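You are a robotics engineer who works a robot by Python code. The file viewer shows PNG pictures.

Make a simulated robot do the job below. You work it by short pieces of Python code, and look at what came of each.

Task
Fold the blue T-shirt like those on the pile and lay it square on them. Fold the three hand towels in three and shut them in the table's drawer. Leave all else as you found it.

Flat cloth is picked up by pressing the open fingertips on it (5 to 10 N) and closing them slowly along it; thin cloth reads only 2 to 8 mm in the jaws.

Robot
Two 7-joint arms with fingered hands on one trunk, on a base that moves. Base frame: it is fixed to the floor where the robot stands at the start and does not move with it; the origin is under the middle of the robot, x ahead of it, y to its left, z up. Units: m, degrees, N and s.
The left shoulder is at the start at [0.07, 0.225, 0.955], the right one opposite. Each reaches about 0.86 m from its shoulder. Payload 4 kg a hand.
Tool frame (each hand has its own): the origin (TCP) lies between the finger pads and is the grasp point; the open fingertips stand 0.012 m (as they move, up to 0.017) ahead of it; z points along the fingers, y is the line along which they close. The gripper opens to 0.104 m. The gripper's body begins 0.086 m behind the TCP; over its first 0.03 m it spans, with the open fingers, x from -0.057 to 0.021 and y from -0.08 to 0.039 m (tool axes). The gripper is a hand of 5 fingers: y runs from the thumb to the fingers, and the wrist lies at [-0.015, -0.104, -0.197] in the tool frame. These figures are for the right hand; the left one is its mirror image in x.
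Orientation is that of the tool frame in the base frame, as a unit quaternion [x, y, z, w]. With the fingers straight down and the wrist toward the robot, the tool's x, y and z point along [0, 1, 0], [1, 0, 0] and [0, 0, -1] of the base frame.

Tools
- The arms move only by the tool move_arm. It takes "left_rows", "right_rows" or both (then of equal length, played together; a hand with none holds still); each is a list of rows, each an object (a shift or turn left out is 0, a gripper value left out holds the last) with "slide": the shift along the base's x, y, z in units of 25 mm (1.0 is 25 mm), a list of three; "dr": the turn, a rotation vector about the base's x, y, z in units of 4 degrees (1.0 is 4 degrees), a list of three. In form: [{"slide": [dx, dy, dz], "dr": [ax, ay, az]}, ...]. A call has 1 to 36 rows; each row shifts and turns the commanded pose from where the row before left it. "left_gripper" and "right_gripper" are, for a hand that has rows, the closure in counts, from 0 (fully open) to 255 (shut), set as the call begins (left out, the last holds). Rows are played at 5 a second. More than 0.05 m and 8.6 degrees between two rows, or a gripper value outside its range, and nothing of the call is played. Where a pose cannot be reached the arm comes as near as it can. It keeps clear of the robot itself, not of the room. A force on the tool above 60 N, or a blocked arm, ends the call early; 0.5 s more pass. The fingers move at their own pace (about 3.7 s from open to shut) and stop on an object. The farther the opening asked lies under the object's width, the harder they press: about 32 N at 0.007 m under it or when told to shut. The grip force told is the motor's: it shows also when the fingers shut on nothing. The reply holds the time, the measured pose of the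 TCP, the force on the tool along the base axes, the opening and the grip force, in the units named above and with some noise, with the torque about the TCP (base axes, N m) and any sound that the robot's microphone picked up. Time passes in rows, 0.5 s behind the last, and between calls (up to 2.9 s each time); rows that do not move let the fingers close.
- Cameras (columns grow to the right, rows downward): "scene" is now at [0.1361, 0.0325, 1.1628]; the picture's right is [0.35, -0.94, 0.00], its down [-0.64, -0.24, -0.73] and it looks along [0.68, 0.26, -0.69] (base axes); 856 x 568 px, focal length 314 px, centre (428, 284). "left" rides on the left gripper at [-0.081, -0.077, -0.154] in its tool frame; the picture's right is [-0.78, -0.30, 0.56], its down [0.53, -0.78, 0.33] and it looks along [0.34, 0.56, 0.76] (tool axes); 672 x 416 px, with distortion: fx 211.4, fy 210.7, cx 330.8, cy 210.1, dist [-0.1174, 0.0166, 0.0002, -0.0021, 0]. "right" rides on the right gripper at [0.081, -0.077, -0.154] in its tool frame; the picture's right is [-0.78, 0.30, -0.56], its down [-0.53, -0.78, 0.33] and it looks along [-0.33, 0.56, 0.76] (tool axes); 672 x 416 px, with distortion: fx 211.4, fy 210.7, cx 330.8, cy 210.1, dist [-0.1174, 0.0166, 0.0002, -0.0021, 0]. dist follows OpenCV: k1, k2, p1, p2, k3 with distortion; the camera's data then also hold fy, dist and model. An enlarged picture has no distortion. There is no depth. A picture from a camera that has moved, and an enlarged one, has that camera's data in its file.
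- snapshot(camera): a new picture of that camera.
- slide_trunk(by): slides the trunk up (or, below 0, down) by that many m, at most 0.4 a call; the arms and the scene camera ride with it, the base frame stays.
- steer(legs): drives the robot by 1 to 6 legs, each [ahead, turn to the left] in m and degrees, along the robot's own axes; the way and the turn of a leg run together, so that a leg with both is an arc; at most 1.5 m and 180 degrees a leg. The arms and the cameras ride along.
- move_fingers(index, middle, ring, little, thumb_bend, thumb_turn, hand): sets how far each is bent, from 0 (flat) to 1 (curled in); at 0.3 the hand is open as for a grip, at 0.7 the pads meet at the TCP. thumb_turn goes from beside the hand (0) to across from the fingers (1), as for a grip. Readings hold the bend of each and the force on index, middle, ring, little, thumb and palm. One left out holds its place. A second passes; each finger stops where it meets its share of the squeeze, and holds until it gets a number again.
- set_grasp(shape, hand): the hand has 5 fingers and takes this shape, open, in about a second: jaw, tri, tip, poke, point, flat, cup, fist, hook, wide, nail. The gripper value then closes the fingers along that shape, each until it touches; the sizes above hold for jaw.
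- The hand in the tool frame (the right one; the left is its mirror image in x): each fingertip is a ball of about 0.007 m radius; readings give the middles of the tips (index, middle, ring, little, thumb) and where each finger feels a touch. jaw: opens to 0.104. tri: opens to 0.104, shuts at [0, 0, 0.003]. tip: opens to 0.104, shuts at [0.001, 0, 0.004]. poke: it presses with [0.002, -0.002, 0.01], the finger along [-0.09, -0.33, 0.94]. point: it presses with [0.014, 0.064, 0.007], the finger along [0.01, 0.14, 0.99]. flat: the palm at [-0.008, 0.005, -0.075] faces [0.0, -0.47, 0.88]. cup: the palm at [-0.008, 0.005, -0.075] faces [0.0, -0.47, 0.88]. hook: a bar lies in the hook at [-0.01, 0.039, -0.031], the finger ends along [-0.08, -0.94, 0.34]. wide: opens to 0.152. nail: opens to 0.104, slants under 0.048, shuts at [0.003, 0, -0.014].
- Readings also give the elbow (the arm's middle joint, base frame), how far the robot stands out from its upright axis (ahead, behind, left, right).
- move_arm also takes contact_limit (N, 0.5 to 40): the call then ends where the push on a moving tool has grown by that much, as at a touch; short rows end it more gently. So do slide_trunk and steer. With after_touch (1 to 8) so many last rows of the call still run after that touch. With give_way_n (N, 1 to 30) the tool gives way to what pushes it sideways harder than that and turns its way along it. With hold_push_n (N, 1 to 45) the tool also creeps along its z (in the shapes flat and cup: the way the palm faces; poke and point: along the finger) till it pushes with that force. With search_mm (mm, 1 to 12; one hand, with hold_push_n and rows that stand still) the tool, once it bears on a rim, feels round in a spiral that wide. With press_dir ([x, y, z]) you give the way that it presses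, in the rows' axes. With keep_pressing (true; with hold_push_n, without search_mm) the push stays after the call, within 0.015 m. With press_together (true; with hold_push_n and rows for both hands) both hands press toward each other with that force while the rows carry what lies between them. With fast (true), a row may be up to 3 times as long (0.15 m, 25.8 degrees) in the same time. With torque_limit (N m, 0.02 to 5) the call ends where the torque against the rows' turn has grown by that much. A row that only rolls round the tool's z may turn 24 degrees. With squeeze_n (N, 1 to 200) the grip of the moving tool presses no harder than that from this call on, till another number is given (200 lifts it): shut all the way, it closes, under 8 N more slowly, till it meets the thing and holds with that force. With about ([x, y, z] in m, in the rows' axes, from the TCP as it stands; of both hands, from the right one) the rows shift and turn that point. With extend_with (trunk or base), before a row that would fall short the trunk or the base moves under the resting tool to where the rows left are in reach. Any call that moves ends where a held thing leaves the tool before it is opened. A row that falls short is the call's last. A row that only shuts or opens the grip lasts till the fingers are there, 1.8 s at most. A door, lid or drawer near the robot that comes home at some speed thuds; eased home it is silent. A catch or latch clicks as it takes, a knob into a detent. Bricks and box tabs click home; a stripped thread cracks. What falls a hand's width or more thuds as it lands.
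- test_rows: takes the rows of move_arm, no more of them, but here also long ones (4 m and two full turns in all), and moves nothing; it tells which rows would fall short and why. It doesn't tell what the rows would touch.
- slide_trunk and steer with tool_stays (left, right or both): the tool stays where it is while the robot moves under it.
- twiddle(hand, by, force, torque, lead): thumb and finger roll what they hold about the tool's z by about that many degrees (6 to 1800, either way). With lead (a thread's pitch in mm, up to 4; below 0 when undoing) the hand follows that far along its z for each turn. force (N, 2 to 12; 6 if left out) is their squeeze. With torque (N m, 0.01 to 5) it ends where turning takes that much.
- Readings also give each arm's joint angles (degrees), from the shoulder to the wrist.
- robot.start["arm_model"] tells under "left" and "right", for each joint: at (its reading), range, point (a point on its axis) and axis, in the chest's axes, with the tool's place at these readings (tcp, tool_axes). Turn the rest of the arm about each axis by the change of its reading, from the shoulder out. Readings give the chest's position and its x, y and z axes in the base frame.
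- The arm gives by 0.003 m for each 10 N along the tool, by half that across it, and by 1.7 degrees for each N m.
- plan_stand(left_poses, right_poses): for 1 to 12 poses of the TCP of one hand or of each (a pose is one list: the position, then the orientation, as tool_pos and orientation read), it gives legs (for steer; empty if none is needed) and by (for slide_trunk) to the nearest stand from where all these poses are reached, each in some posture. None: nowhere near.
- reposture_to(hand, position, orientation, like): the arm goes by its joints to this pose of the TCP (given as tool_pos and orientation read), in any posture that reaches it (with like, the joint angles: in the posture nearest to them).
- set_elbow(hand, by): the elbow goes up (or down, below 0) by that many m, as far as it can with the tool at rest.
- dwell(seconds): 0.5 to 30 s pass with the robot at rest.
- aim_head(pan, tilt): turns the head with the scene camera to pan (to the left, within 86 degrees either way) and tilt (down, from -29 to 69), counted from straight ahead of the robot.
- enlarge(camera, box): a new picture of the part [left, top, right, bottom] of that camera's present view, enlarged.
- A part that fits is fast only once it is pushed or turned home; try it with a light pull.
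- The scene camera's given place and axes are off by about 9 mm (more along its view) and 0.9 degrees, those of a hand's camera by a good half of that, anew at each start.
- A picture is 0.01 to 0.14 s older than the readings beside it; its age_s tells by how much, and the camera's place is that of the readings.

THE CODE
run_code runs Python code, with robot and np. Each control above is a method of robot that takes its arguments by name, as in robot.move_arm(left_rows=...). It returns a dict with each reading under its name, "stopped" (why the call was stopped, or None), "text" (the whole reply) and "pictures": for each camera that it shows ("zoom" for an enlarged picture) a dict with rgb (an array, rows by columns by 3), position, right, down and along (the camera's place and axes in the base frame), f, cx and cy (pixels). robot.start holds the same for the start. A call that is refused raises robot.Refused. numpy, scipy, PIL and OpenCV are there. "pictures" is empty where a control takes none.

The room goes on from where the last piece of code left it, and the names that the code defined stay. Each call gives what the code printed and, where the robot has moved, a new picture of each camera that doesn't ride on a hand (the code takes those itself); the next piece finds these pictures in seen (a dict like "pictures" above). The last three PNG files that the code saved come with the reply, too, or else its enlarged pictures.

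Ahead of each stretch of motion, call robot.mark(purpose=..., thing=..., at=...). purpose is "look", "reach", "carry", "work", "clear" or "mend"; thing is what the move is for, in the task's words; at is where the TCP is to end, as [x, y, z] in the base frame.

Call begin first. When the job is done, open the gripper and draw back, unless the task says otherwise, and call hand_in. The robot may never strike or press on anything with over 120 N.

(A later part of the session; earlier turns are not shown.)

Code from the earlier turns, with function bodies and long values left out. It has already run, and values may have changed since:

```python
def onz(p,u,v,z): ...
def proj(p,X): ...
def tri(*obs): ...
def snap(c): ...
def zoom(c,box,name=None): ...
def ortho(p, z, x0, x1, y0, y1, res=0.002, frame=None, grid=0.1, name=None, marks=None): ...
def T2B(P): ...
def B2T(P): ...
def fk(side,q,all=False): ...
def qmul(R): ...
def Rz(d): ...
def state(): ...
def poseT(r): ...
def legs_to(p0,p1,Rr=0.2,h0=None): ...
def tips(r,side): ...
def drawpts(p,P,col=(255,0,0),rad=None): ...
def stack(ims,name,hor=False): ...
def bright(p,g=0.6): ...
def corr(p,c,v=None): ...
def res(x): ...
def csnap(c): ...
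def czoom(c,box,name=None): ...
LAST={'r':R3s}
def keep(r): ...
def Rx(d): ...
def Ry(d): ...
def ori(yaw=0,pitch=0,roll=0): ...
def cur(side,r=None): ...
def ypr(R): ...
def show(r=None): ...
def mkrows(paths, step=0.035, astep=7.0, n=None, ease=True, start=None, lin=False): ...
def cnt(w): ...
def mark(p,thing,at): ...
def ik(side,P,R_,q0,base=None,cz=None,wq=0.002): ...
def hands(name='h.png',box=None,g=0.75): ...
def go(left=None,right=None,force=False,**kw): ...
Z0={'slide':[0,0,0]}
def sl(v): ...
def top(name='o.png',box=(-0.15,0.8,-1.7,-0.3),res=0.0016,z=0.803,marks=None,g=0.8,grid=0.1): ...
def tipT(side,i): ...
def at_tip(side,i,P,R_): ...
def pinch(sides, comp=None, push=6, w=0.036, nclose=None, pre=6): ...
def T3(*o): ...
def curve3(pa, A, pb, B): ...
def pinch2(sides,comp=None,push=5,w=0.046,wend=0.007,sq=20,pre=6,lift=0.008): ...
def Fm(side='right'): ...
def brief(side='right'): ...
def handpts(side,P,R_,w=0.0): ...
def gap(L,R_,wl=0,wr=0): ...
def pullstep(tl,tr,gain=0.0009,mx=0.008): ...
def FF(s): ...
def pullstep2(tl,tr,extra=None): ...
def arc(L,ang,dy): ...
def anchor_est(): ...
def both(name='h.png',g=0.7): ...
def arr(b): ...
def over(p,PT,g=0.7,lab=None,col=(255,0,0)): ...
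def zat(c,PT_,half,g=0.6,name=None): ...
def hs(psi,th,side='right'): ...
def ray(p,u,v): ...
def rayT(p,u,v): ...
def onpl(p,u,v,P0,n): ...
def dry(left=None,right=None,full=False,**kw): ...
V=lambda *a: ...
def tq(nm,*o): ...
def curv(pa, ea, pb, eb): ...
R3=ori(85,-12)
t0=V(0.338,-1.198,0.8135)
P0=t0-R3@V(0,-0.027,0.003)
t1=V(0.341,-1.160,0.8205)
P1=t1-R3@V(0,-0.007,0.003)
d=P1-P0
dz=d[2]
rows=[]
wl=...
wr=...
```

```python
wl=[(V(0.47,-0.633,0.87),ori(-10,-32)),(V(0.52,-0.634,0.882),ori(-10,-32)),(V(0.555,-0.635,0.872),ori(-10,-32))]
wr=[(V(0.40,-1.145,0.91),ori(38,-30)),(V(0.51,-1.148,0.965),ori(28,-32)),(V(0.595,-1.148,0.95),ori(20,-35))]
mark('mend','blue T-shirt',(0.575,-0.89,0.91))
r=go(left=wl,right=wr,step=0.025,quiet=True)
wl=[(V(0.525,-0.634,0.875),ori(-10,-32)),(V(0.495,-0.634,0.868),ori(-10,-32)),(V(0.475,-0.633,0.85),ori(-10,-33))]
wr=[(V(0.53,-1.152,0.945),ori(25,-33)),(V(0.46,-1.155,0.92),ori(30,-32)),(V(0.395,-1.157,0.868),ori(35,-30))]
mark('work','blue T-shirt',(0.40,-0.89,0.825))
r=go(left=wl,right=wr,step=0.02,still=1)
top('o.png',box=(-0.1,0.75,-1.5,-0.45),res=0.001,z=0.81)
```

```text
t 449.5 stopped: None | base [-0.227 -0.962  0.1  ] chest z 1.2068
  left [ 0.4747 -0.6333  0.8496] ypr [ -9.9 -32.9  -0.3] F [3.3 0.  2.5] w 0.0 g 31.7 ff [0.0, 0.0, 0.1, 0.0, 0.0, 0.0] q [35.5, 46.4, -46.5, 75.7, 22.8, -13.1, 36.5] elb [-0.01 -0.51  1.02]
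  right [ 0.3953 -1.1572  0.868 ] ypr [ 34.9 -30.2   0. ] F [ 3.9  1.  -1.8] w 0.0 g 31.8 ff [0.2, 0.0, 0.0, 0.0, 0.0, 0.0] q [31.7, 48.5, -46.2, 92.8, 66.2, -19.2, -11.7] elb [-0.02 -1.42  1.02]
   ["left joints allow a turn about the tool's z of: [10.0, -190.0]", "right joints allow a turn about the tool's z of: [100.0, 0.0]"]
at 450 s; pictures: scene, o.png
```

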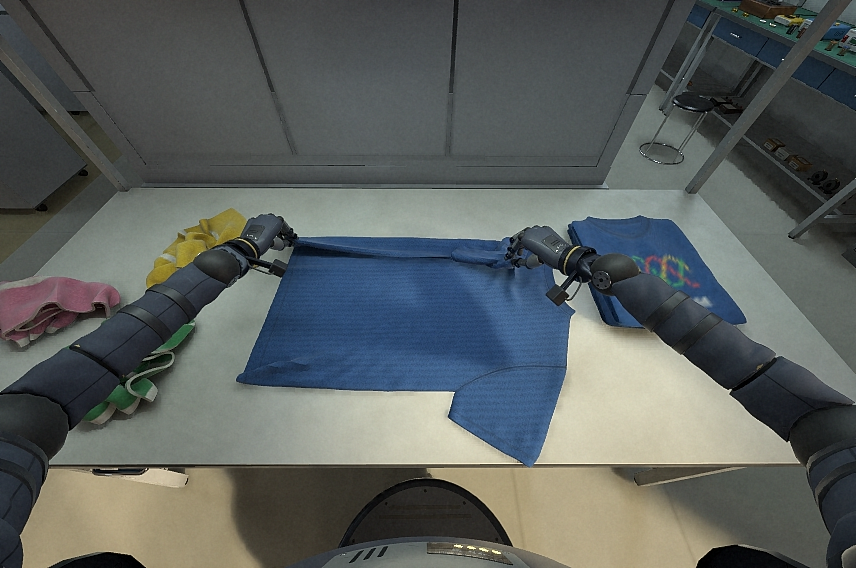

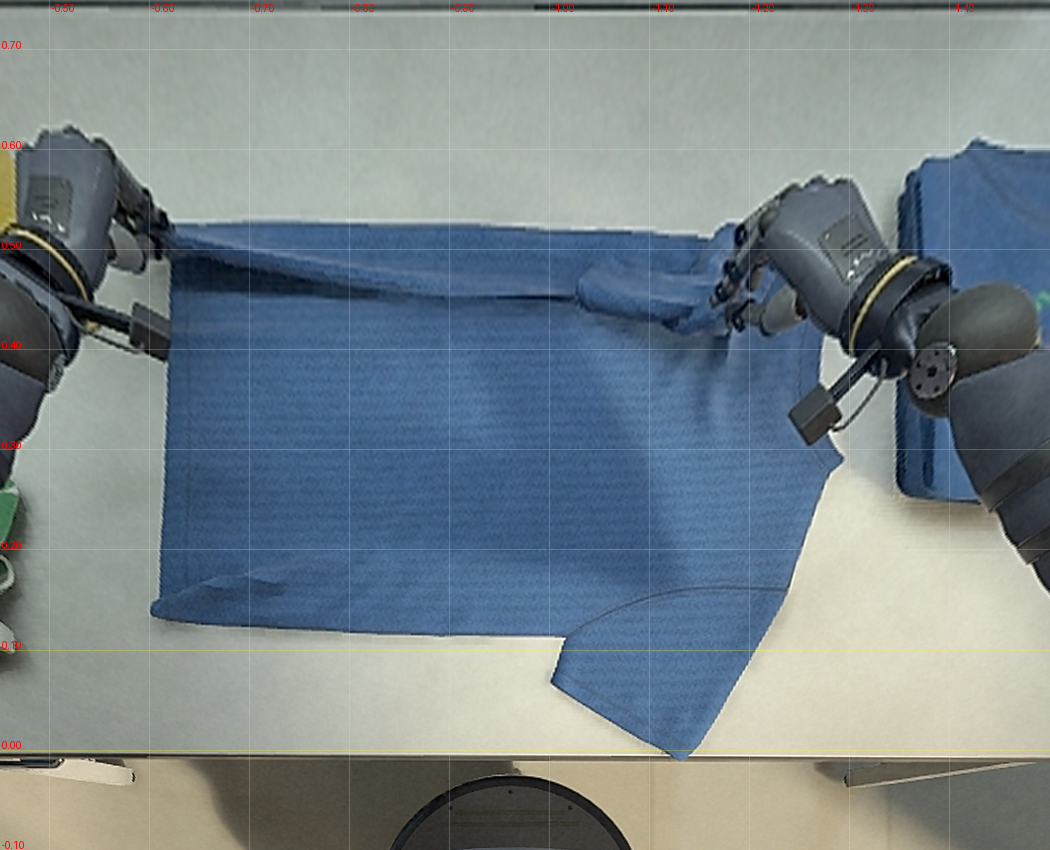

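```python
wl=[(V(0.452,-0.633,0.832),ori(-10,-33)),(V(0.436,-0.633,0.822),ori(-10,-34))]
wr=[(V(0.368,-1.157,0.843),ori(35,-31)),(V(0.345,-1.157,0.827),ori(35,-32))]
r=go(left=wl,right=wr,n=6,still=1)
top('o.png',box=(0.15,0.65,-1.4,-0.55),res=0.0008,z=0.81)
hands('h.png',box=[150,110,520,380])
```

```text
t 451.3 stopped: None | base [-0.227 -0.962  0.1  ] chest z 1.2068
  left [ 0.4366 -0.6329  0.8221] ypr [-10.2 -34.    0.3] F [ 4.2 -0.   2.3] w 0.0 g 31.4 ff [0.0, 0.0, 0.1, 0.1, 0.0, 0.0] q [23.1, 45.4, -35.9, 80.9, 14.5, -11.6, 37.6] elb [-0.05 -0.51  0.99]
  right [ 0.3454 -1.1572  0.8275] ypr [ 35.  -32.1  -0. ] F [ 3.5 -0.2 -2.4] w 0.0 g 32.3 ff [0.1, 0.0, 0.0, 0.0, 0.0, 0.0] q [20.2, 50.7, -43.8, 97.5, 59.9, -11.0, -9.6] elb [-0.07 -1.43  1.01]
   ["left joints allow a turn about the tool's z of: [300.0, -100.0]", "right joints allow a turn about the tool's z of: [60.0, 0.0]"]
at 451 s; pictures: scene, o.png, h.png
```

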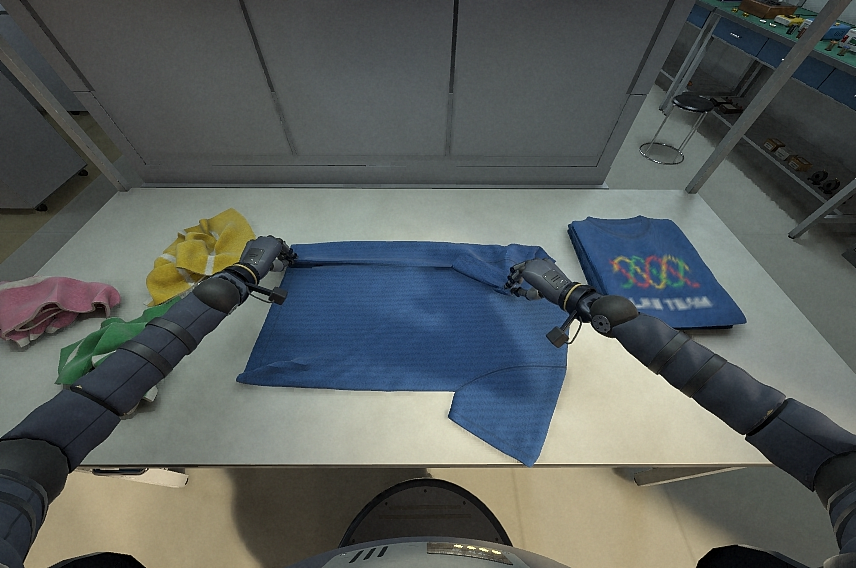

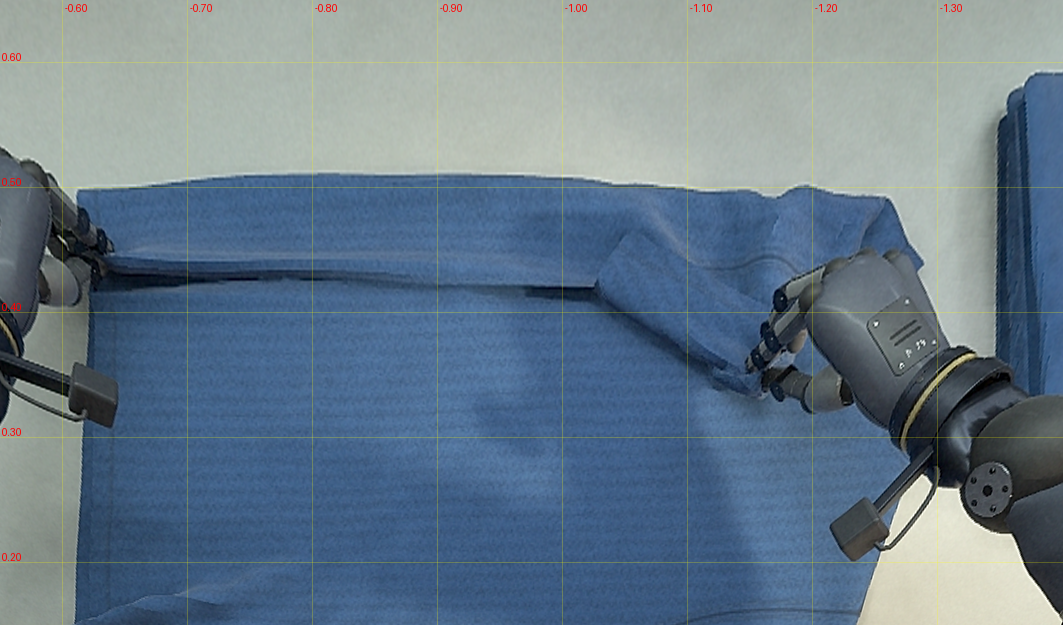

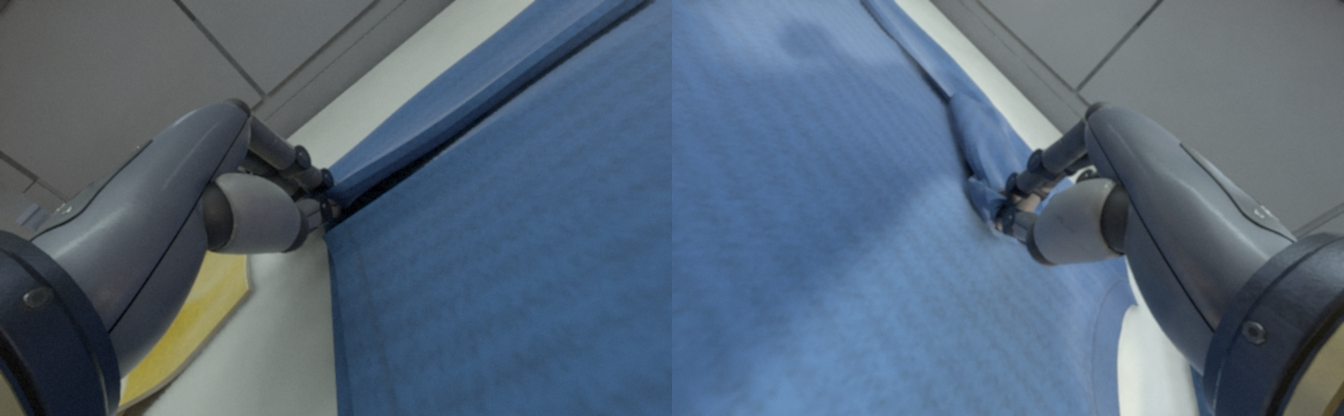

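```python
wl=[(V(0.415,-0.625,0.86),ori(-10,-28)),(V(0.15,-0.625,0.875),ori(-5,-5))]
wr=[(V(0.325,-1.165,0.865),ori(38,-25)),(V(0.06,-1.16,0.875),ori(50,-3))]
print(dry(left=wl,right=wr))
mark('clear','blue T-shirt',(0.39,-0.9,0.83))
r=keep(robot.move_arm(left_rows=[sl(V(-0.001,0,0.0012))]*5,right_rows=[sl(V(-0.001,0,0.0012))]*5,left_gripper=cnt(0.025),right_gripper=cnt(0.025)))
mark('reach','blue T-shirt',(0.10,-0.89,0.875))
r=go(left=wl,right=wr,lg=cnt(0.036),rg=cnt(0.036),still=1)
top('o.png',box=(-0.1,0.6,-1.4,-0.5),res=0.0009,z=0.805)
hands('h.png',box=[150,110,520,410])
```

```text
(11, 'right hand would fall short: row 11 (row 11: joint 4 at its end (1 is at the shoulder); short by 0.022 m and 1.0 degrees; the last pose is in reach with the trunk moved by 0.05 m; with extend_with the robot looks for a place from ')
Traceback (most recent call last):
  File "code150", line 8, in <module>
    r=go(left=wl,right=wr,lg=cnt(0.036),rg=cnt(0.036),still=1)
  File "code15", line 10, in go
    raise RuntimeError('NOT MOVED: '+t)
RuntimeError: NOT MOVED: right hand would fall short: row 11 (row 11: joint 4 at its end (1 is at the shoulder); short by 0.022 m and 1.0 degrees; the last pose is in reach with the trunk moved by 0.05 m; with extend_with the robot looks for a place from which the rows are in reach)
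left fingertips at the last pose, as now bent (base frame): [[0.892, -0.154, 0.873], [0.887, -0.138, 0.873], [0.883, -0.123, 0.877], [0.88, -0.107, 0.889], [0.85, -0.159, 0.87]]
right fingertips at the last pose, as now bent (base frame): [[0.963, -0.668, 0.872], [0.979, -0.674, 0.872], [0.994, -0.68, 0.876], [1.01, -0.684, 0.888], [0.954, -0.709, 0.871]]
at 453 s; pictures: scene
```

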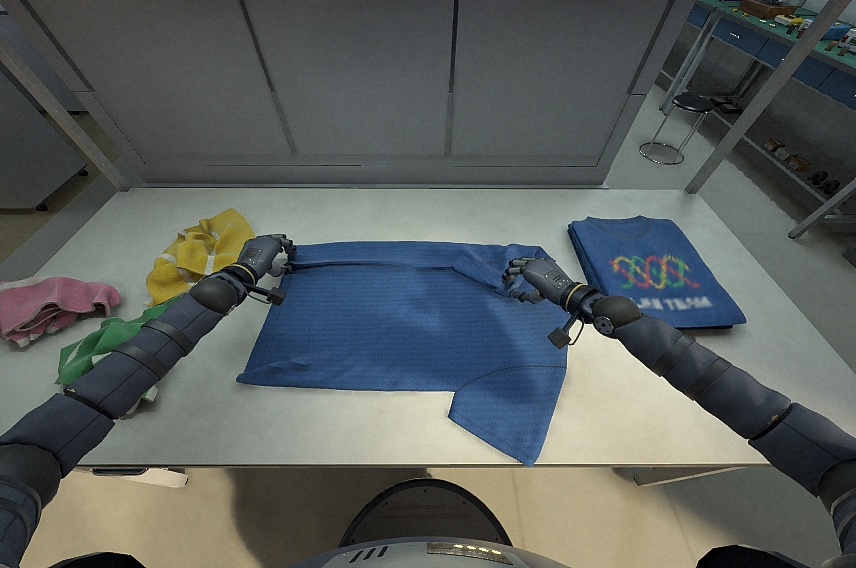

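```python
r=go(left=[(V(0.41,-0.625,0.845),ori(-10,-30))],right=[(V(0.325,-1.168,0.85),ori(38,-27))],n=3,quiet=True)
keep(robot.slide_trunk(by=0.09))
wl=[(V(0.15,-0.625,0.875),ori(-5,-5))]
wr=[(V(0.06,-1.16,0.875),ori(50,-3))]
r=go(left=wl,right=wr,lg=cnt(0.036),rg=cnt(0.036),still=1)
top('o.png',box=(-0.1,0.6,-1.4,-0.5),res=0.0009,z=0.805)
hands('h.png',box=[150,110,520,410])
```

```text
t 458.1 stopped: None | base [-0.227 -0.962  0.1  ] chest z 1.2961
  left [ 0.15   -0.6253  0.8758] ypr [-4.5 -4.9 -0.1] F [ 1.1 -1.2  1. ] w 0.0353 g 0.1 ff [0.0, 0.0, 0.0, 0.0, 0.0, 0.0] q [-25.5, 73.9, -17.7, 125.6, 7.8, -38.9, 65.5] elb [-0.18 -0.42  1.2 ]
  right [ 0.0592 -1.16    0.8758] ypr [49.9 -2.7  0. ] F [ 3.9 -0.6  0.3] w 0.0367 g 0.1 ff [0.1, 0.1, 0.1, 0.1, 0.0, 0.1] q [-12.7, 71.8, -38.0, 134.6, 29.1, -32.5, 14.4] elb [-0.17 -1.49  1.18]
   ["left joints allow a turn about the tool's z of: [20.0, -120.0]", "right joints allow a turn about the tool's z of: [130.0, -260.0]"]
at 458 s; pictures: scene, o.png, h.png
```

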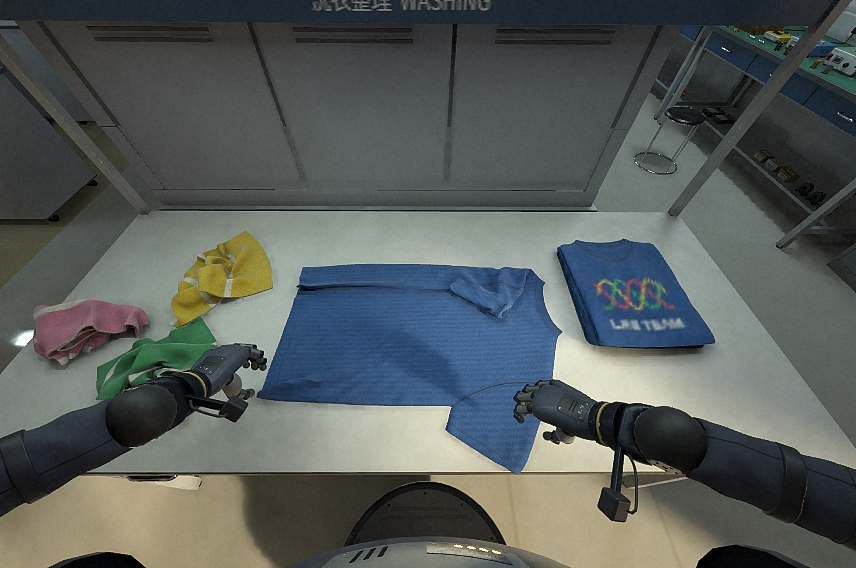

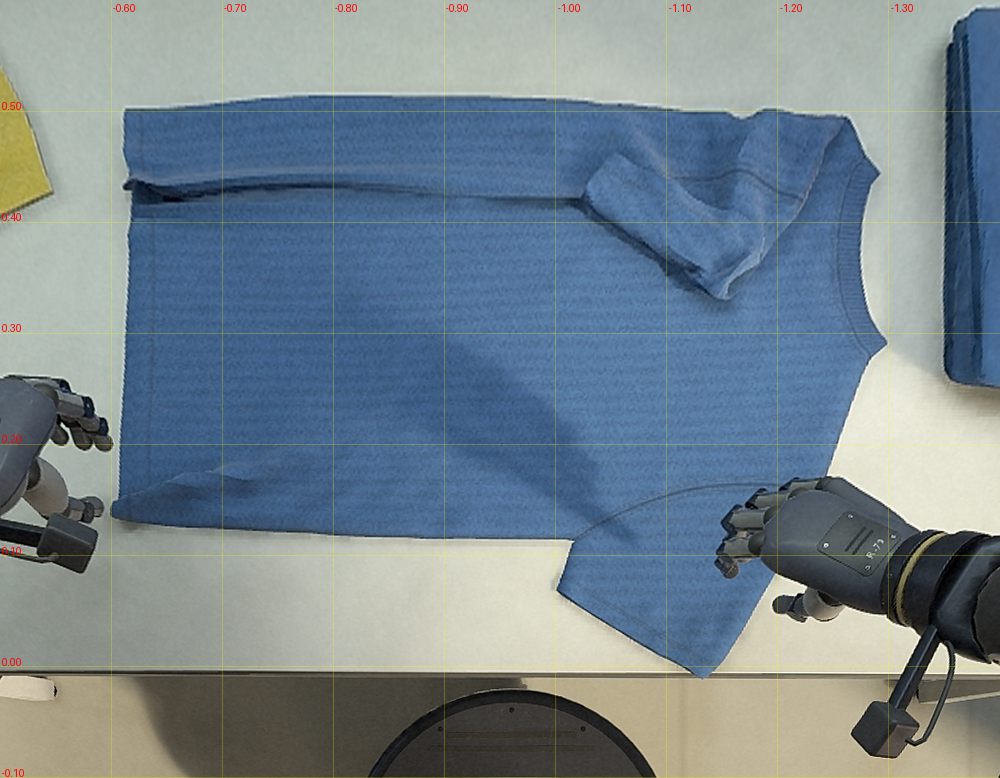

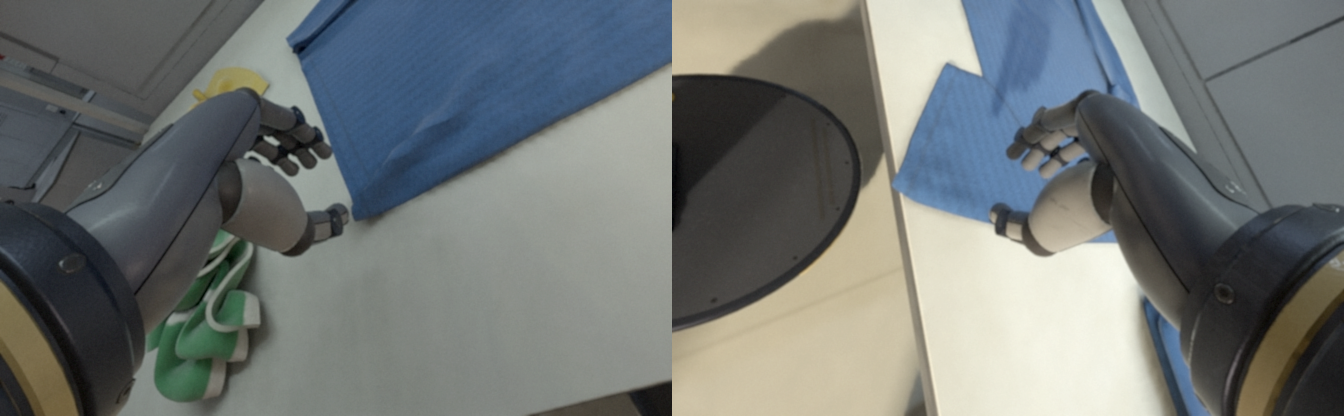

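```python
A=zat('scene',V(0.14,-0.65,0.81),30,0.6,'za.png')
B=zat('left',V(0.14,-0.645,0.81),50,0.6,'zb.png')
C=csnap('right')
for uv in [(893*1.0,0)]: pass
Dz=zat('right',V(0.04,-1.15,0.803),80,0.8,'zc.png')
```

```text
at 458 s; pictures: za.png, zb.png, zc.png
```

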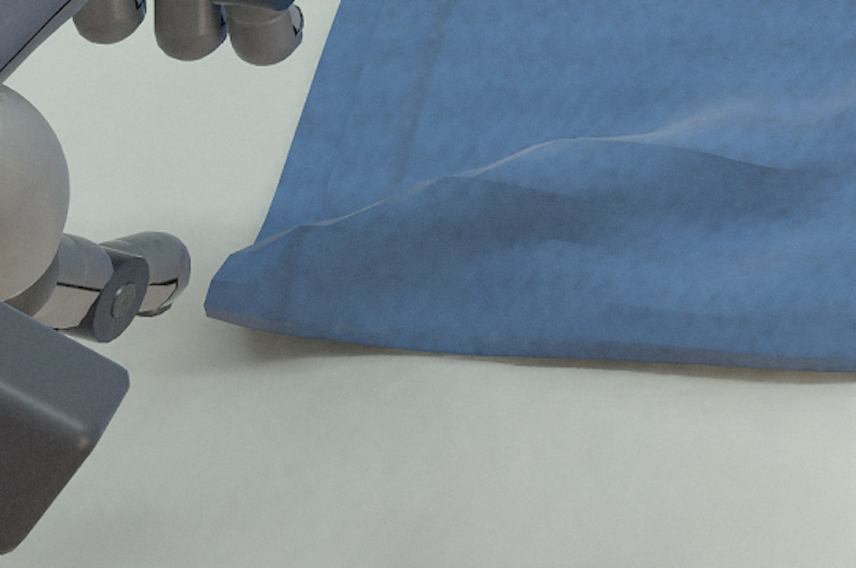

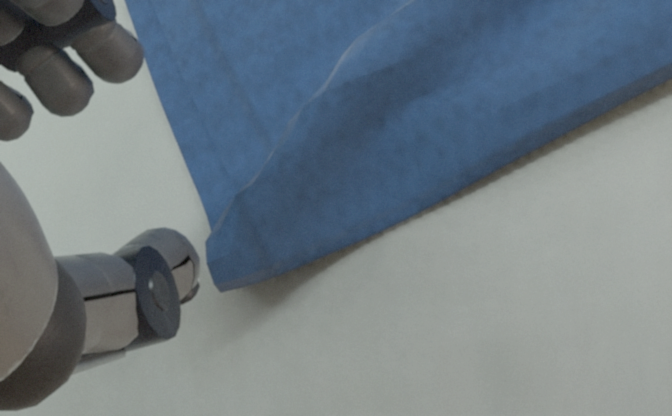

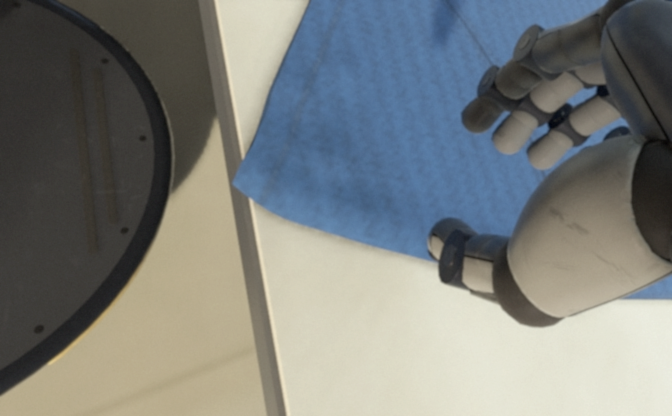

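```python
tq('C1',(A,206,316),(B,220,291)); tq('ridge end',(A,232,255),(B,207,240)); tq('ridge at stitch',(A,303,226),(B,240,193)); tq('seam at stitch',(A,277,333),(B,272,276)); tq('ridge3',(A,443,177),(B,312,100))
print('hem',[np.round(onpl(A,u,v,(0,0,0.803),(0,0,1)),3) for u,v in [(257,240),(340,0)]],[np.round(onpl(B,u,v,(0,0,0.803),(0,0,1)),3) for u,v in [(209,228),(125,0)]])
print('top edge',[np.round(onpl(Dz,u,v,(0,0,0.804),(0,0,1)),3) for u,v in [(233,183),(290,220),(360,243),(430,260),(640,298)]])
```

```text
C1 [ 0.123 -0.619  0.838] [0.0006 0.0006] d=0.839
ridge end [ 0.136 -0.62   0.836] [0.001 0.001] d=0.843
ridge at stitch [ 0.143 -0.632  0.835] [0.0011 0.0011] d=0.836
seam at stitch [ 0.124 -0.627  0.824] [0.0002 0.0002] d=0.841
ridge3 [ 0.153 -0.661  0.836] [0.0015 0.0015] d=0.817
hem [array([ 0.152, -0.606,  0.803]), array([ 0.21 , -0.607,  0.803])] [array([ 0.153, -0.608,  0.803]), array([ 0.245, -0.613,  0.803])]
top edge [array([-0.013, -1.134,  0.804]), array([ 0.007, -1.155,  0.804]), array([ 0.035, -1.173,  0.804]), array([ 0.069, -1.191,  0.804]), array([ 0.21 , -1.259,  0.804])]
at 458 s; pictures: none, as the robot has not moved
```

```python
import dis
out=[]
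for ins in dis.get_instructions(pinch2):
    if ins.opname.startswith(('LOAD_CONST','LOAD_GLOBAL','LOAD_FAST','STORE_FAST','LOAD_ATTR','BINARY_OP','LOAD_DEREF')): out.append(('=' if ins.opname.startswith('STORE') else '')+str(ins.argrepr).replace(' + NULL','').replace('|self',''))
print(' '.join(out))
print(cnt(0.036),cnt(0.007),cnt(0.104))
```

```text
pre keep robot move_arm () sides s =s, s '_rows' + Z0 pre * =s 'hold_push_n' push =r print 'pressed' sides s =s, s B2T tips r, s (0, 1, 4) 2 round 4 r, s '_contact_force' + 2 =s r 'stopped' int np ceil w, wend - 0.028 / 0.2 / 1 + =n =kw sides =s comp s, comp np array comp, s float n / np zeros 3 =c sl c n * Z0 2 * + kw, s '_rows' + cnt wend kw, s '_gripper' + keep robot move_arm () kw push 8 ('hold_push_n', 'squeeze_n') =r print 'gathered' sides s =s, s r, s '_width' + r, s '_grip_force' + cur s 0 round 4 np array r, s '_fingertips' + (0, 1, 4) 1 =s =kw sides =s sl 0 0 lift 2 / 2 * Z0 3 * + kw, s '_rows' + 255 kw, s '_gripper' + keep robot move_arm () kw 'squeeze_n' sq =r show print sides s =s, s np array r, s '_fingertips' + (0, 1, 4) tolist =s r =s =s =s =s
167 238 0
at 458 s; pictures: none, as the robot has not moved
```

```python
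nrm=V(0.53,0.848,0)
mark('reach','blue T-shirt',(0.096,-0.90,0.82))
r=go(left=[(V(0.138,-0.631,0.825),ori(-5,-5))],right=[(V(0.056,-1.172,0.819),ori(58,0))],rg=cnt(0.03),n=5,quiet=True)
r=keep(robot.move_arm(left_rows=[Z0]*6,left_gripper=255))
r=pinch2(['right'],comp={'right':nrm*0.0115},push=5,w=0.03)
hands('h.png',box=[200,150,460,330])
```

```text
pressed [('right', array([0.8101, 0.81  , 0.8097]), 3.2)] None
gathered [('right', 0.0025, 0.7, array([ 0.0623, -1.1616,  0.8121]), array([ 0.0039,  0.0061, -0.0077]))]
t 467.5 stopped: stopped in row 4 (right hand): the held thing left the tool; the commanded pose is now the measured one | base [-0.227 -0.962  0.1  ] chest z 1.2961
  left [ 0.1376 -0.6308  0.8252] ypr [-5.  -5.  -0.2] F [ 1.1 -0.8  2.4] w 0.0 g 32.3 ff [0.0, 0.1, 0.1, 0.1, 0.1, 0.1] q [-24.7, 65.1, -21.9, 119.3, 1.8, -35.7, 61.9] elb [-0.2  -0.44  1.16]
  right [ 0.0621 -1.1626  0.8181] ypr [58.   0.3 -0.3] F [ 1.3 -0.9 -1.8] w 0.0 g 20.0 ff [0.1, 0.0, 0.0, 0.0, 0.0, 0.1] q [-2.7, 66.3, -49.3, 123.5, 39.9, -30.9, -4.5] elb [-0.15 -1.48  1.15]
   ["right joints allow a turn about the tool's z of: [120.0, -240.0]", 'stopped in row 4 (right hand): the held thing left the tool; the commanded pose is now the measured one']
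[('right', [[0.0053, 0.0053, 0.0035], [-0.0105, 0.0029, 0.0027], [-0.002, -0.0006, 0.0007]])]
at 467 s; pictures: scene, h.png
```

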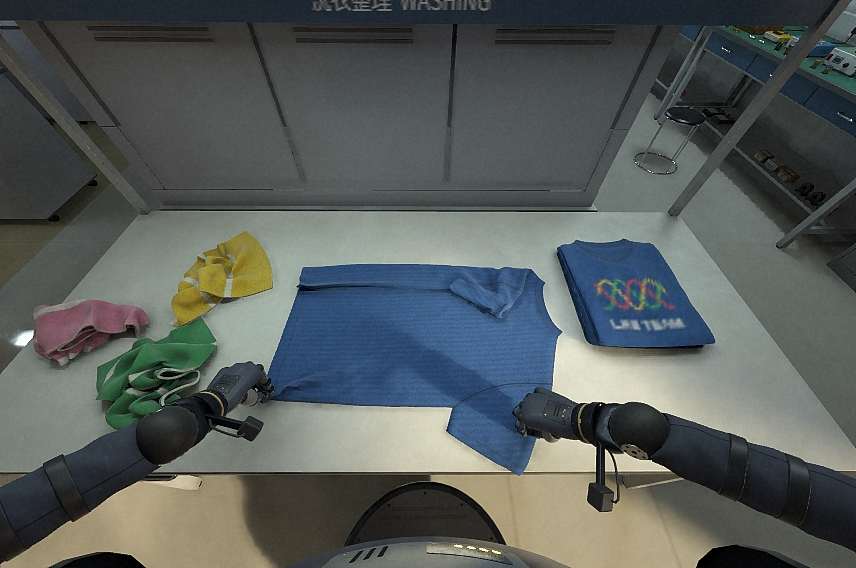

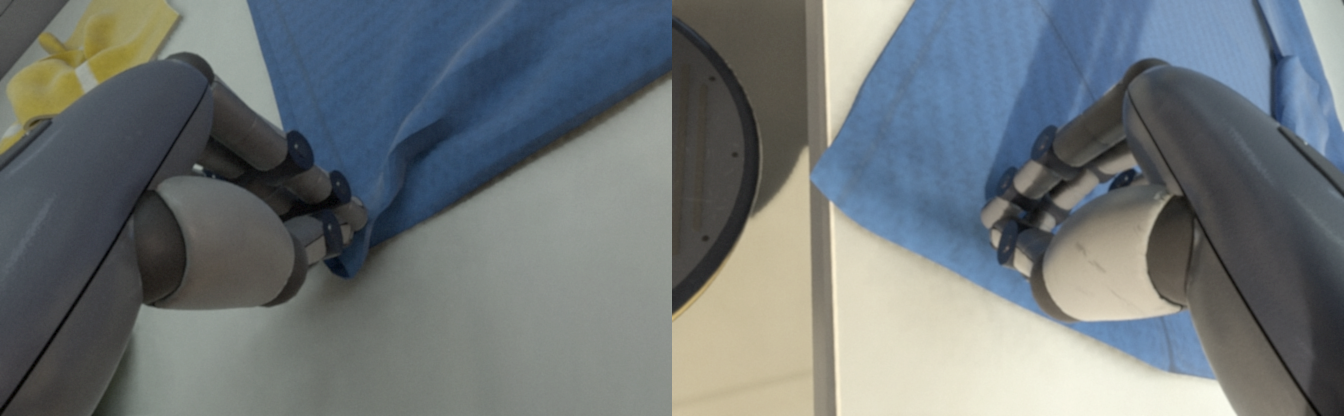

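```python
A=zat('scene',V(0.14,-0.645,0.82),26,0.55,'za.png')
B=zat('left',V(0.138,-0.635,0.82),45,0.55,'zb.png')
print(LAST['r']['left_fingertips'],LAST['r']['left_bend'])
```

```text
[[-0.0075, 0.0023, 0.0038], [0.0115, -0.0003, 0.0039], [0.0267, 0.0008, -0.0004], [0.0431, 0.0021, -0.0121], [0.0012, 0.0005, 0.0006]] [0.7, 0.72, 0.72, 0.72, 0.7, 1.0]
at 467 s; pictures: za.png, zb.png
```

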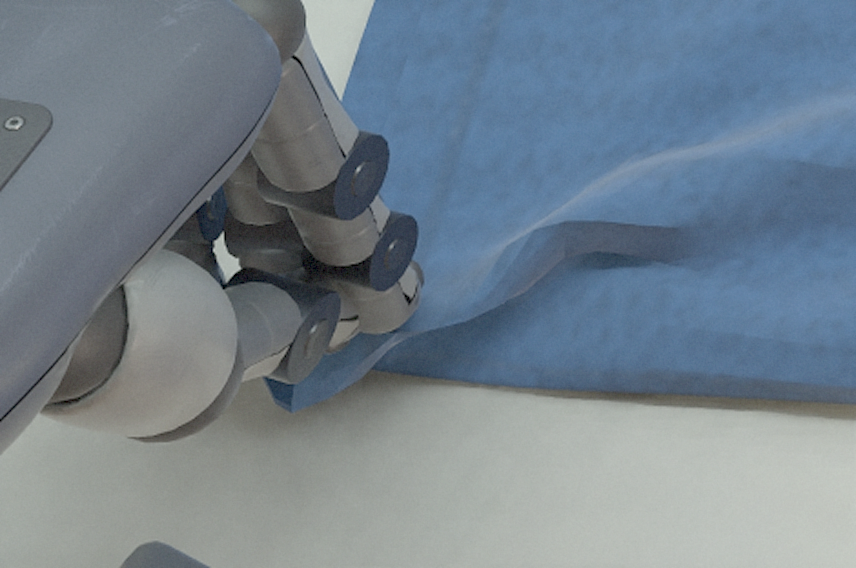

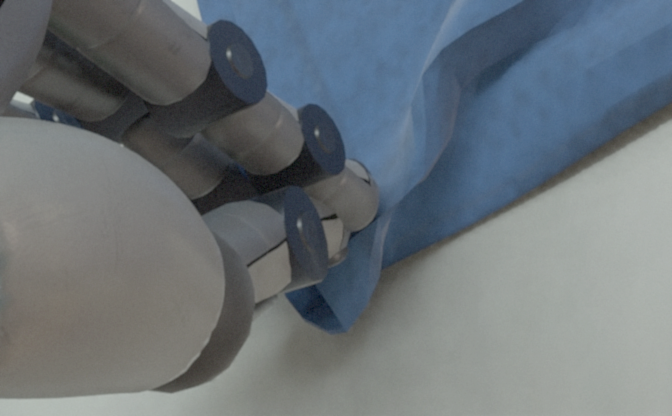

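```python
mark('mend','blue T-shirt',(0.09,-0.90,0.85))
r=go(left=[(V(0.135,-0.631,0.865),ori(-5,-4))],right=[(V(0.057,-1.170,0.83),ori(58,-3.5))],lg=cnt(0.04),rg=cnt(0.04),n=4,still=3,quiet=True)
A=zat('scene',V(0.14,-0.645,0.81),26,0.55,'za.png')
B=zat('left',V(0.138,-0.635,0.81),45,0.55,'zb.png')
```

```text
at 469 s; pictures: scene, za.png, zb.png
```

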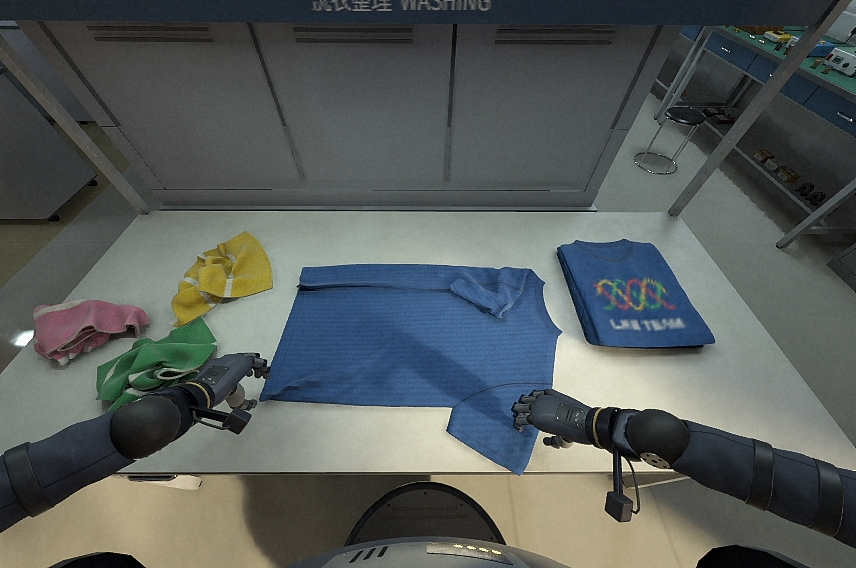

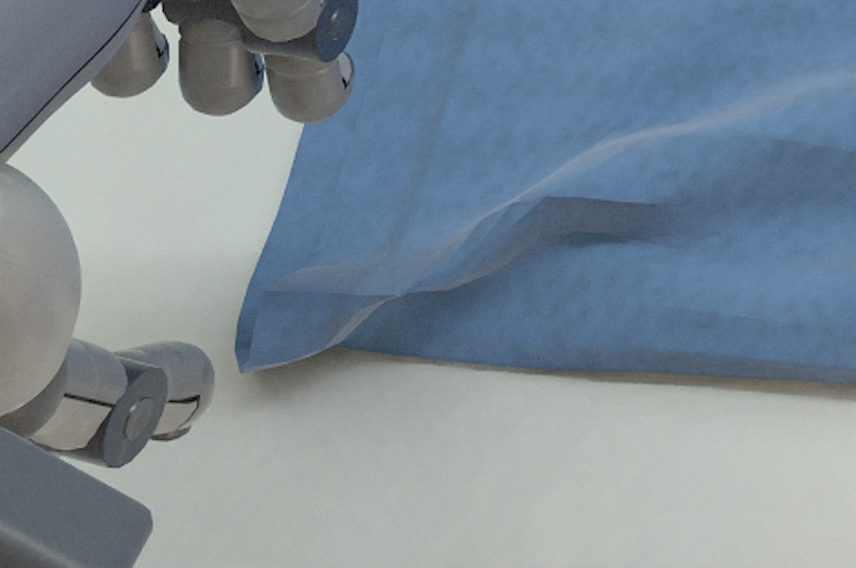

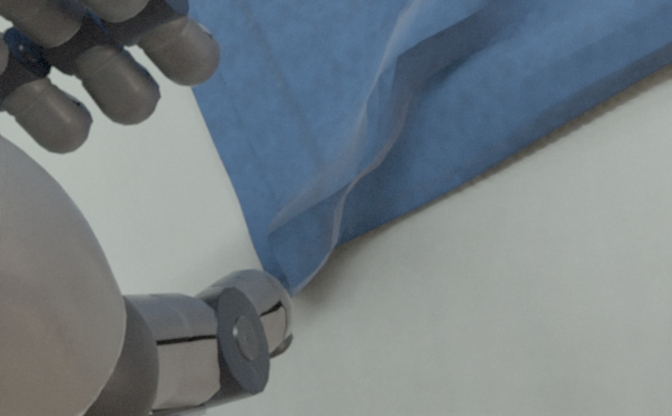

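```python
mark('reach','blue T-shirt',(0.098,-0.90,0.812))
r=go(left=[(V(0.139,-0.639,0.817),ori(-3,-3.5))],right=[(V(0.058,-1.169,0.816),ori(58,-3.5))],n=4,quiet=True)
r=pinch2(['left','right'],comp={'left':V(0.0165,0,0),'right':nrm*0.0165},push=7,w=0.04)
hands('h.png',box=[230,170,430,310])
```

```text
pressed [('left', array([0.812 , 0.8124, 0.8103]), 6.0), ('right', array([0.8107, 0.8112, 0.8088]), 7.5)] None
gathered [('left', 0.0048, 0.6, array([ 0.1554, -0.6397,  0.8137]), array([ 0.0066,  0.0068, -0.0084])), ('right', 0.0081, 5.7, array([ 0.0667, -1.1543,  0.8109]), array([ 0.0062,  0.0095, -0.0067]))]
t 475.7 stopped: None | base [-0.227 -0.962  0.1  ] chest z 1.2961
  left [ 0.1554 -0.6391  0.8187] ypr [-3.2 -3.4  0.1] F [ 0.3 -2.3 -0.2] w 0.0 g 20.3 ff [0.0, 0.0, 0.1, 0.1, 0.0, 0.0] q [-17.4, 61.3, -25.6, 117.2, 6.5, -40.4, 56.9] elb [-0.19 -0.45  1.13]
  right [ 0.0669 -1.1547  0.8147] ypr [57.9 -3.5 -0.1] F [ 0.1  0.1 -0.7] w 0.0003 g 20.0 ff [0.0, 0.0, 0.0, 0.0, 0.0, 0.0] q [-2.9, 65.8, -50.1, 121.6, 41.0, -25.5, -6.3] elb [-0.15 -1.48  1.15]
   ["left joints allow a turn about the tool's z of: [30.0, -130.0]", "right joints allow a turn about the tool's z of: [110.0, -240.0]"]
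[('left', [[-0.0045, 0.0065, 0.0041], [0.0107, 0.0065, 0.0046], [-0.0004, -0.0069, 0.0024]]), ('right', [[0.0072, 0.0055, 0.0044], [-0.0109, 0.005, 0.0029], [-0.0006, 0.0022, -0.0003]])]
at 476 s; pictures: scene, h.png
```

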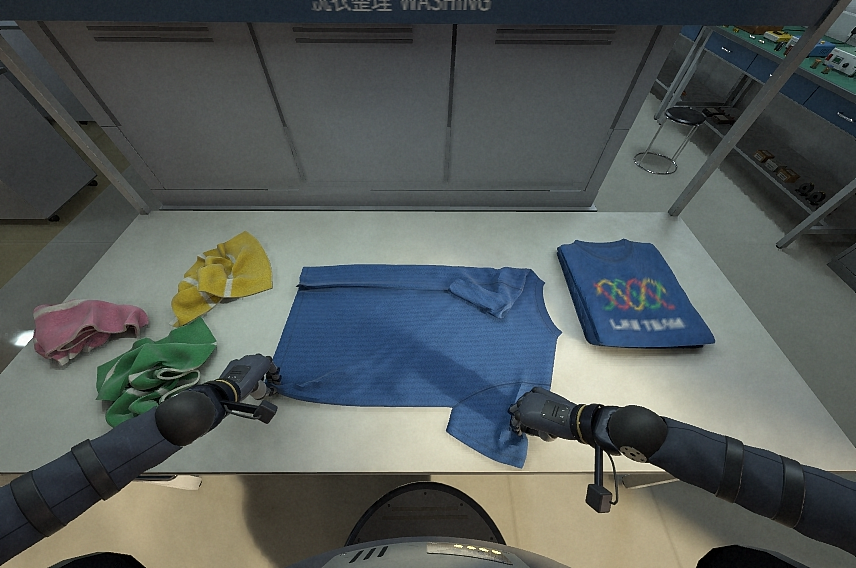

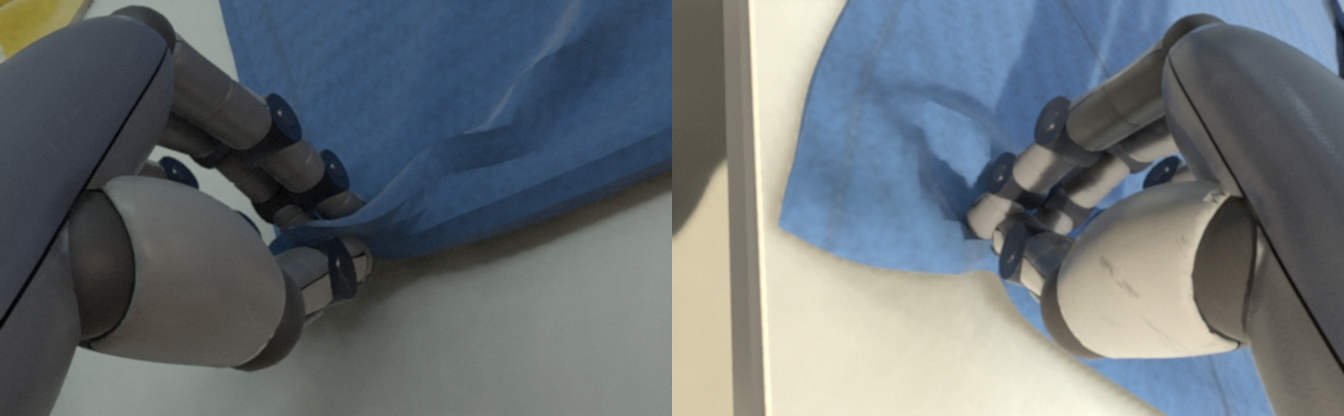

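```python
mark('work','blue T-shirt',(0.115,-0.90,0.838))
r=go(left=[(V(0.158,-0.639,0.836),ori(-3,-3.5))],right=[(V(0.07,-1.154,0.838),ori(58,-3.5))],n=4,still=2,contact_limit=8)
print(r['right_fingertips'])
hands('h.png',box=[200,150,460,330])
```

```text
t 476.6 stopped: stopped in row 3 (right hand): the held thing left the tool; the commanded pose is now the measured one | base [-0.227 -0.962  0.1  ] chest z 1.2961
  left [ 0.1575 -0.6393  0.8293] ypr [-3.2 -3.4  0.1] F [ 0.7 -1.5 -1.9] w 0.0 g 19.9 ff [0.0, 0.0, 0.1, 0.1, 0.1, 0.1] q [-17.2, 62.6, -25.1, 118.8, 7.8, -41.6, 57.0] elb [-0.19 -0.45  1.14]
  right [ 0.0683 -1.1538  0.8289] ypr [57.9 -3.5 -0.1] F [ 1.7  0.4 -2. ] w 0.0003 g 19.6 ff [0.0, 0.0, 0.0, 0.1, 0.0, 0.0] q [-2.7, 67.1, -49.1, 124.0, 41.2, -26.9, -4.9] elb [-0.15 -1.48  1.15]
   ["left joints allow a turn about the tool's z of: [30.0, -130.0]", "right joints allow a turn about the tool's z of: [110.0, -240.0]", 'stopped in row 3 (right hand): the held thing left the tool; the commanded pose is now the measured one']
[[0.0072, 0.0055, 0.0044], [-0.0109, 0.005, 0.0029], [-0.0283, 0.0019, 0.0], [-0.0423, 0.0035, -0.012], [-0.0006, 0.0022, -0.0003]]
at 477 s; pictures: scene, h.png
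```

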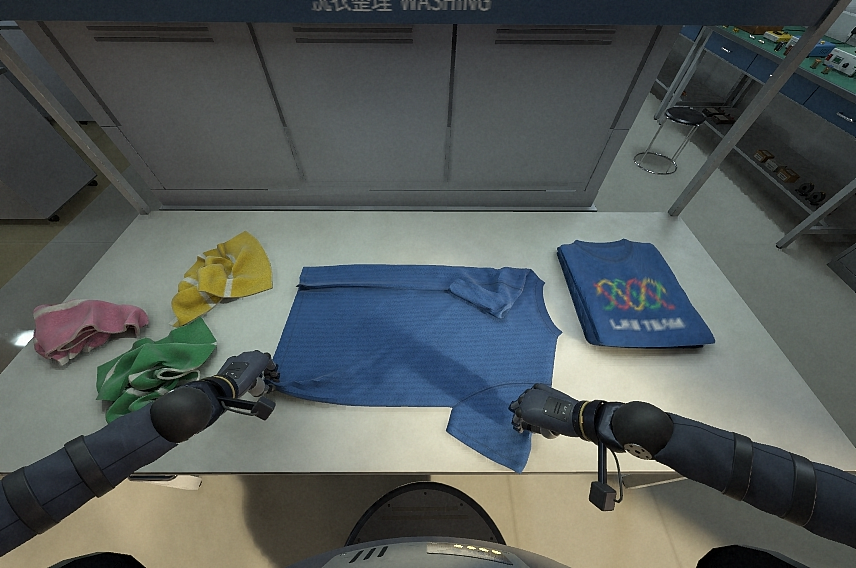

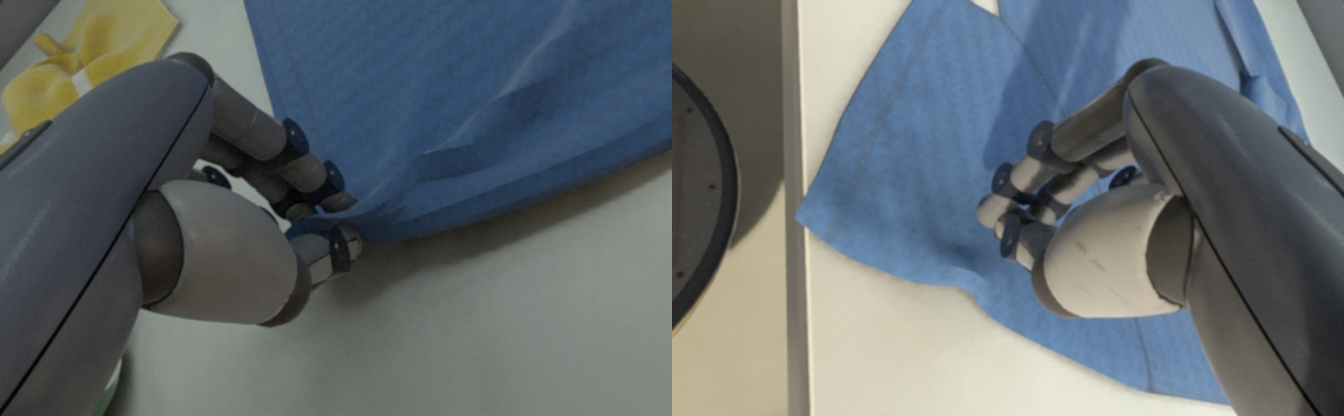

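```python
mark('mend','blue T-shirt',(0.058,-1.142,0.817))
r=go(right=[(V(0.058,-1.143,0.834),ori(5,0))],rg=cnt(0.058),n=9,still=2,quiet=True)
r=go(right=[(V(0.058,-1.143,0.817),ori(5,0))],n=3,quiet=True)
r=pinch2(['right'],comp={'right':V(0.024,0.002,0)},push=7,w=0.058,wend=0.006)
hands('h.png',box=[200,150,460,330])
```

```text
pressed [('right', array([0.8086, 0.8088, 0.8092]), 5.5)] None
gathered [('right', 0.0036, 1.2, array([ 0.0812, -1.1404,  0.8124]), array([ 0.0055,  0.0084, -0.0111]))]
t 486.3 stopped: None | base [-0.227 -0.962  0.1  ] chest z 1.2961
  left [ 0.1575 -0.6391  0.8291] ypr [-3.2 -3.4  0.1] F [ 0.7 -1.4 -2. ] w 0.0 g 20.1 ff [0.0, 0.0, 0.0, 0.0, 0.1, 0.0] q [-17.1, 62.6, -25.1, 118.8, 7.8, -41.5, 57.0] elb [-0.19 -0.45  1.14]
  right [ 0.0815 -1.141   0.8169] ypr [ 5.   0.2 -0.3] F [ 0.7  0.2 -0.4] w 0.0 g 20.2 ff [0.0, 0.0, 0.1, 0.0, 0.0, 0.0] q [-26.8, 31.0, -25.0, 128.7, -8.9, -60.1, 38.0] elb [-0.27 -1.35  1.03]
   ["right joints allow a turn about the tool's z of: [60.0, -290.0]"]
[('right', [[0.0029, 0.0067, 0.004], [-0.0105, 0.006, 0.0042], [-0.0007, -0.0083, 0.0016]])]
at 486 s; pictures: scene, h.png
```

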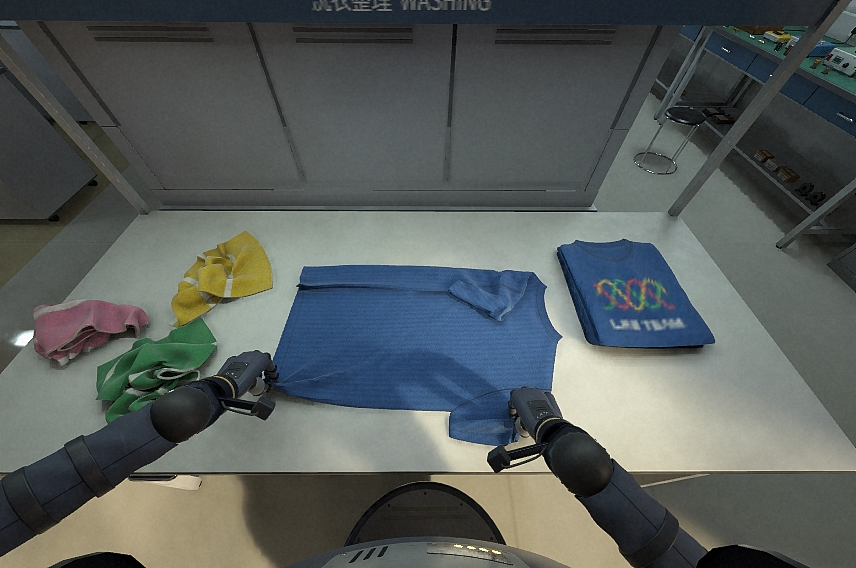

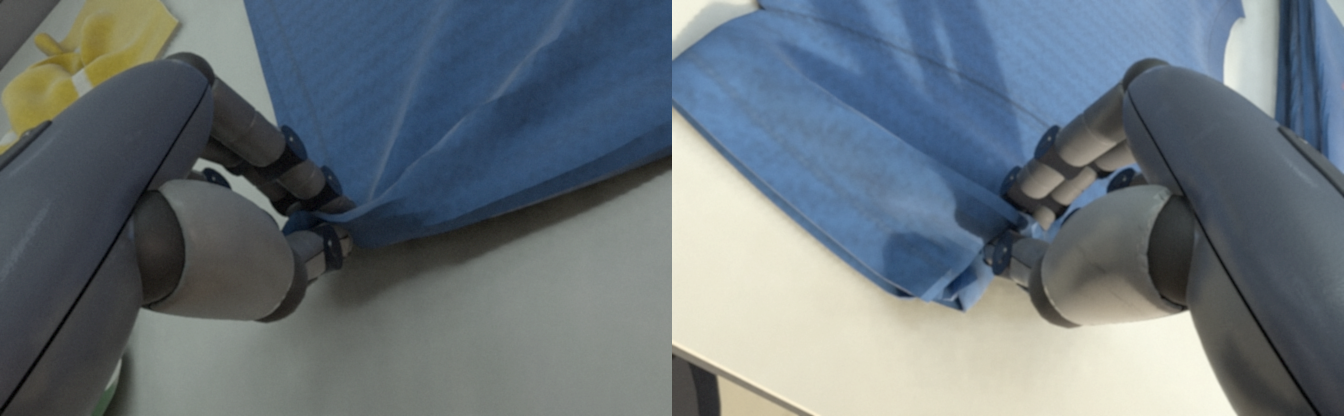

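```python
top('o.png',box=(-0.05,0.6,-1.4,-0.5),res=0.0009,z=0.81,grid=0.05)
```

```text
at 486 s; pictures: o.png
```

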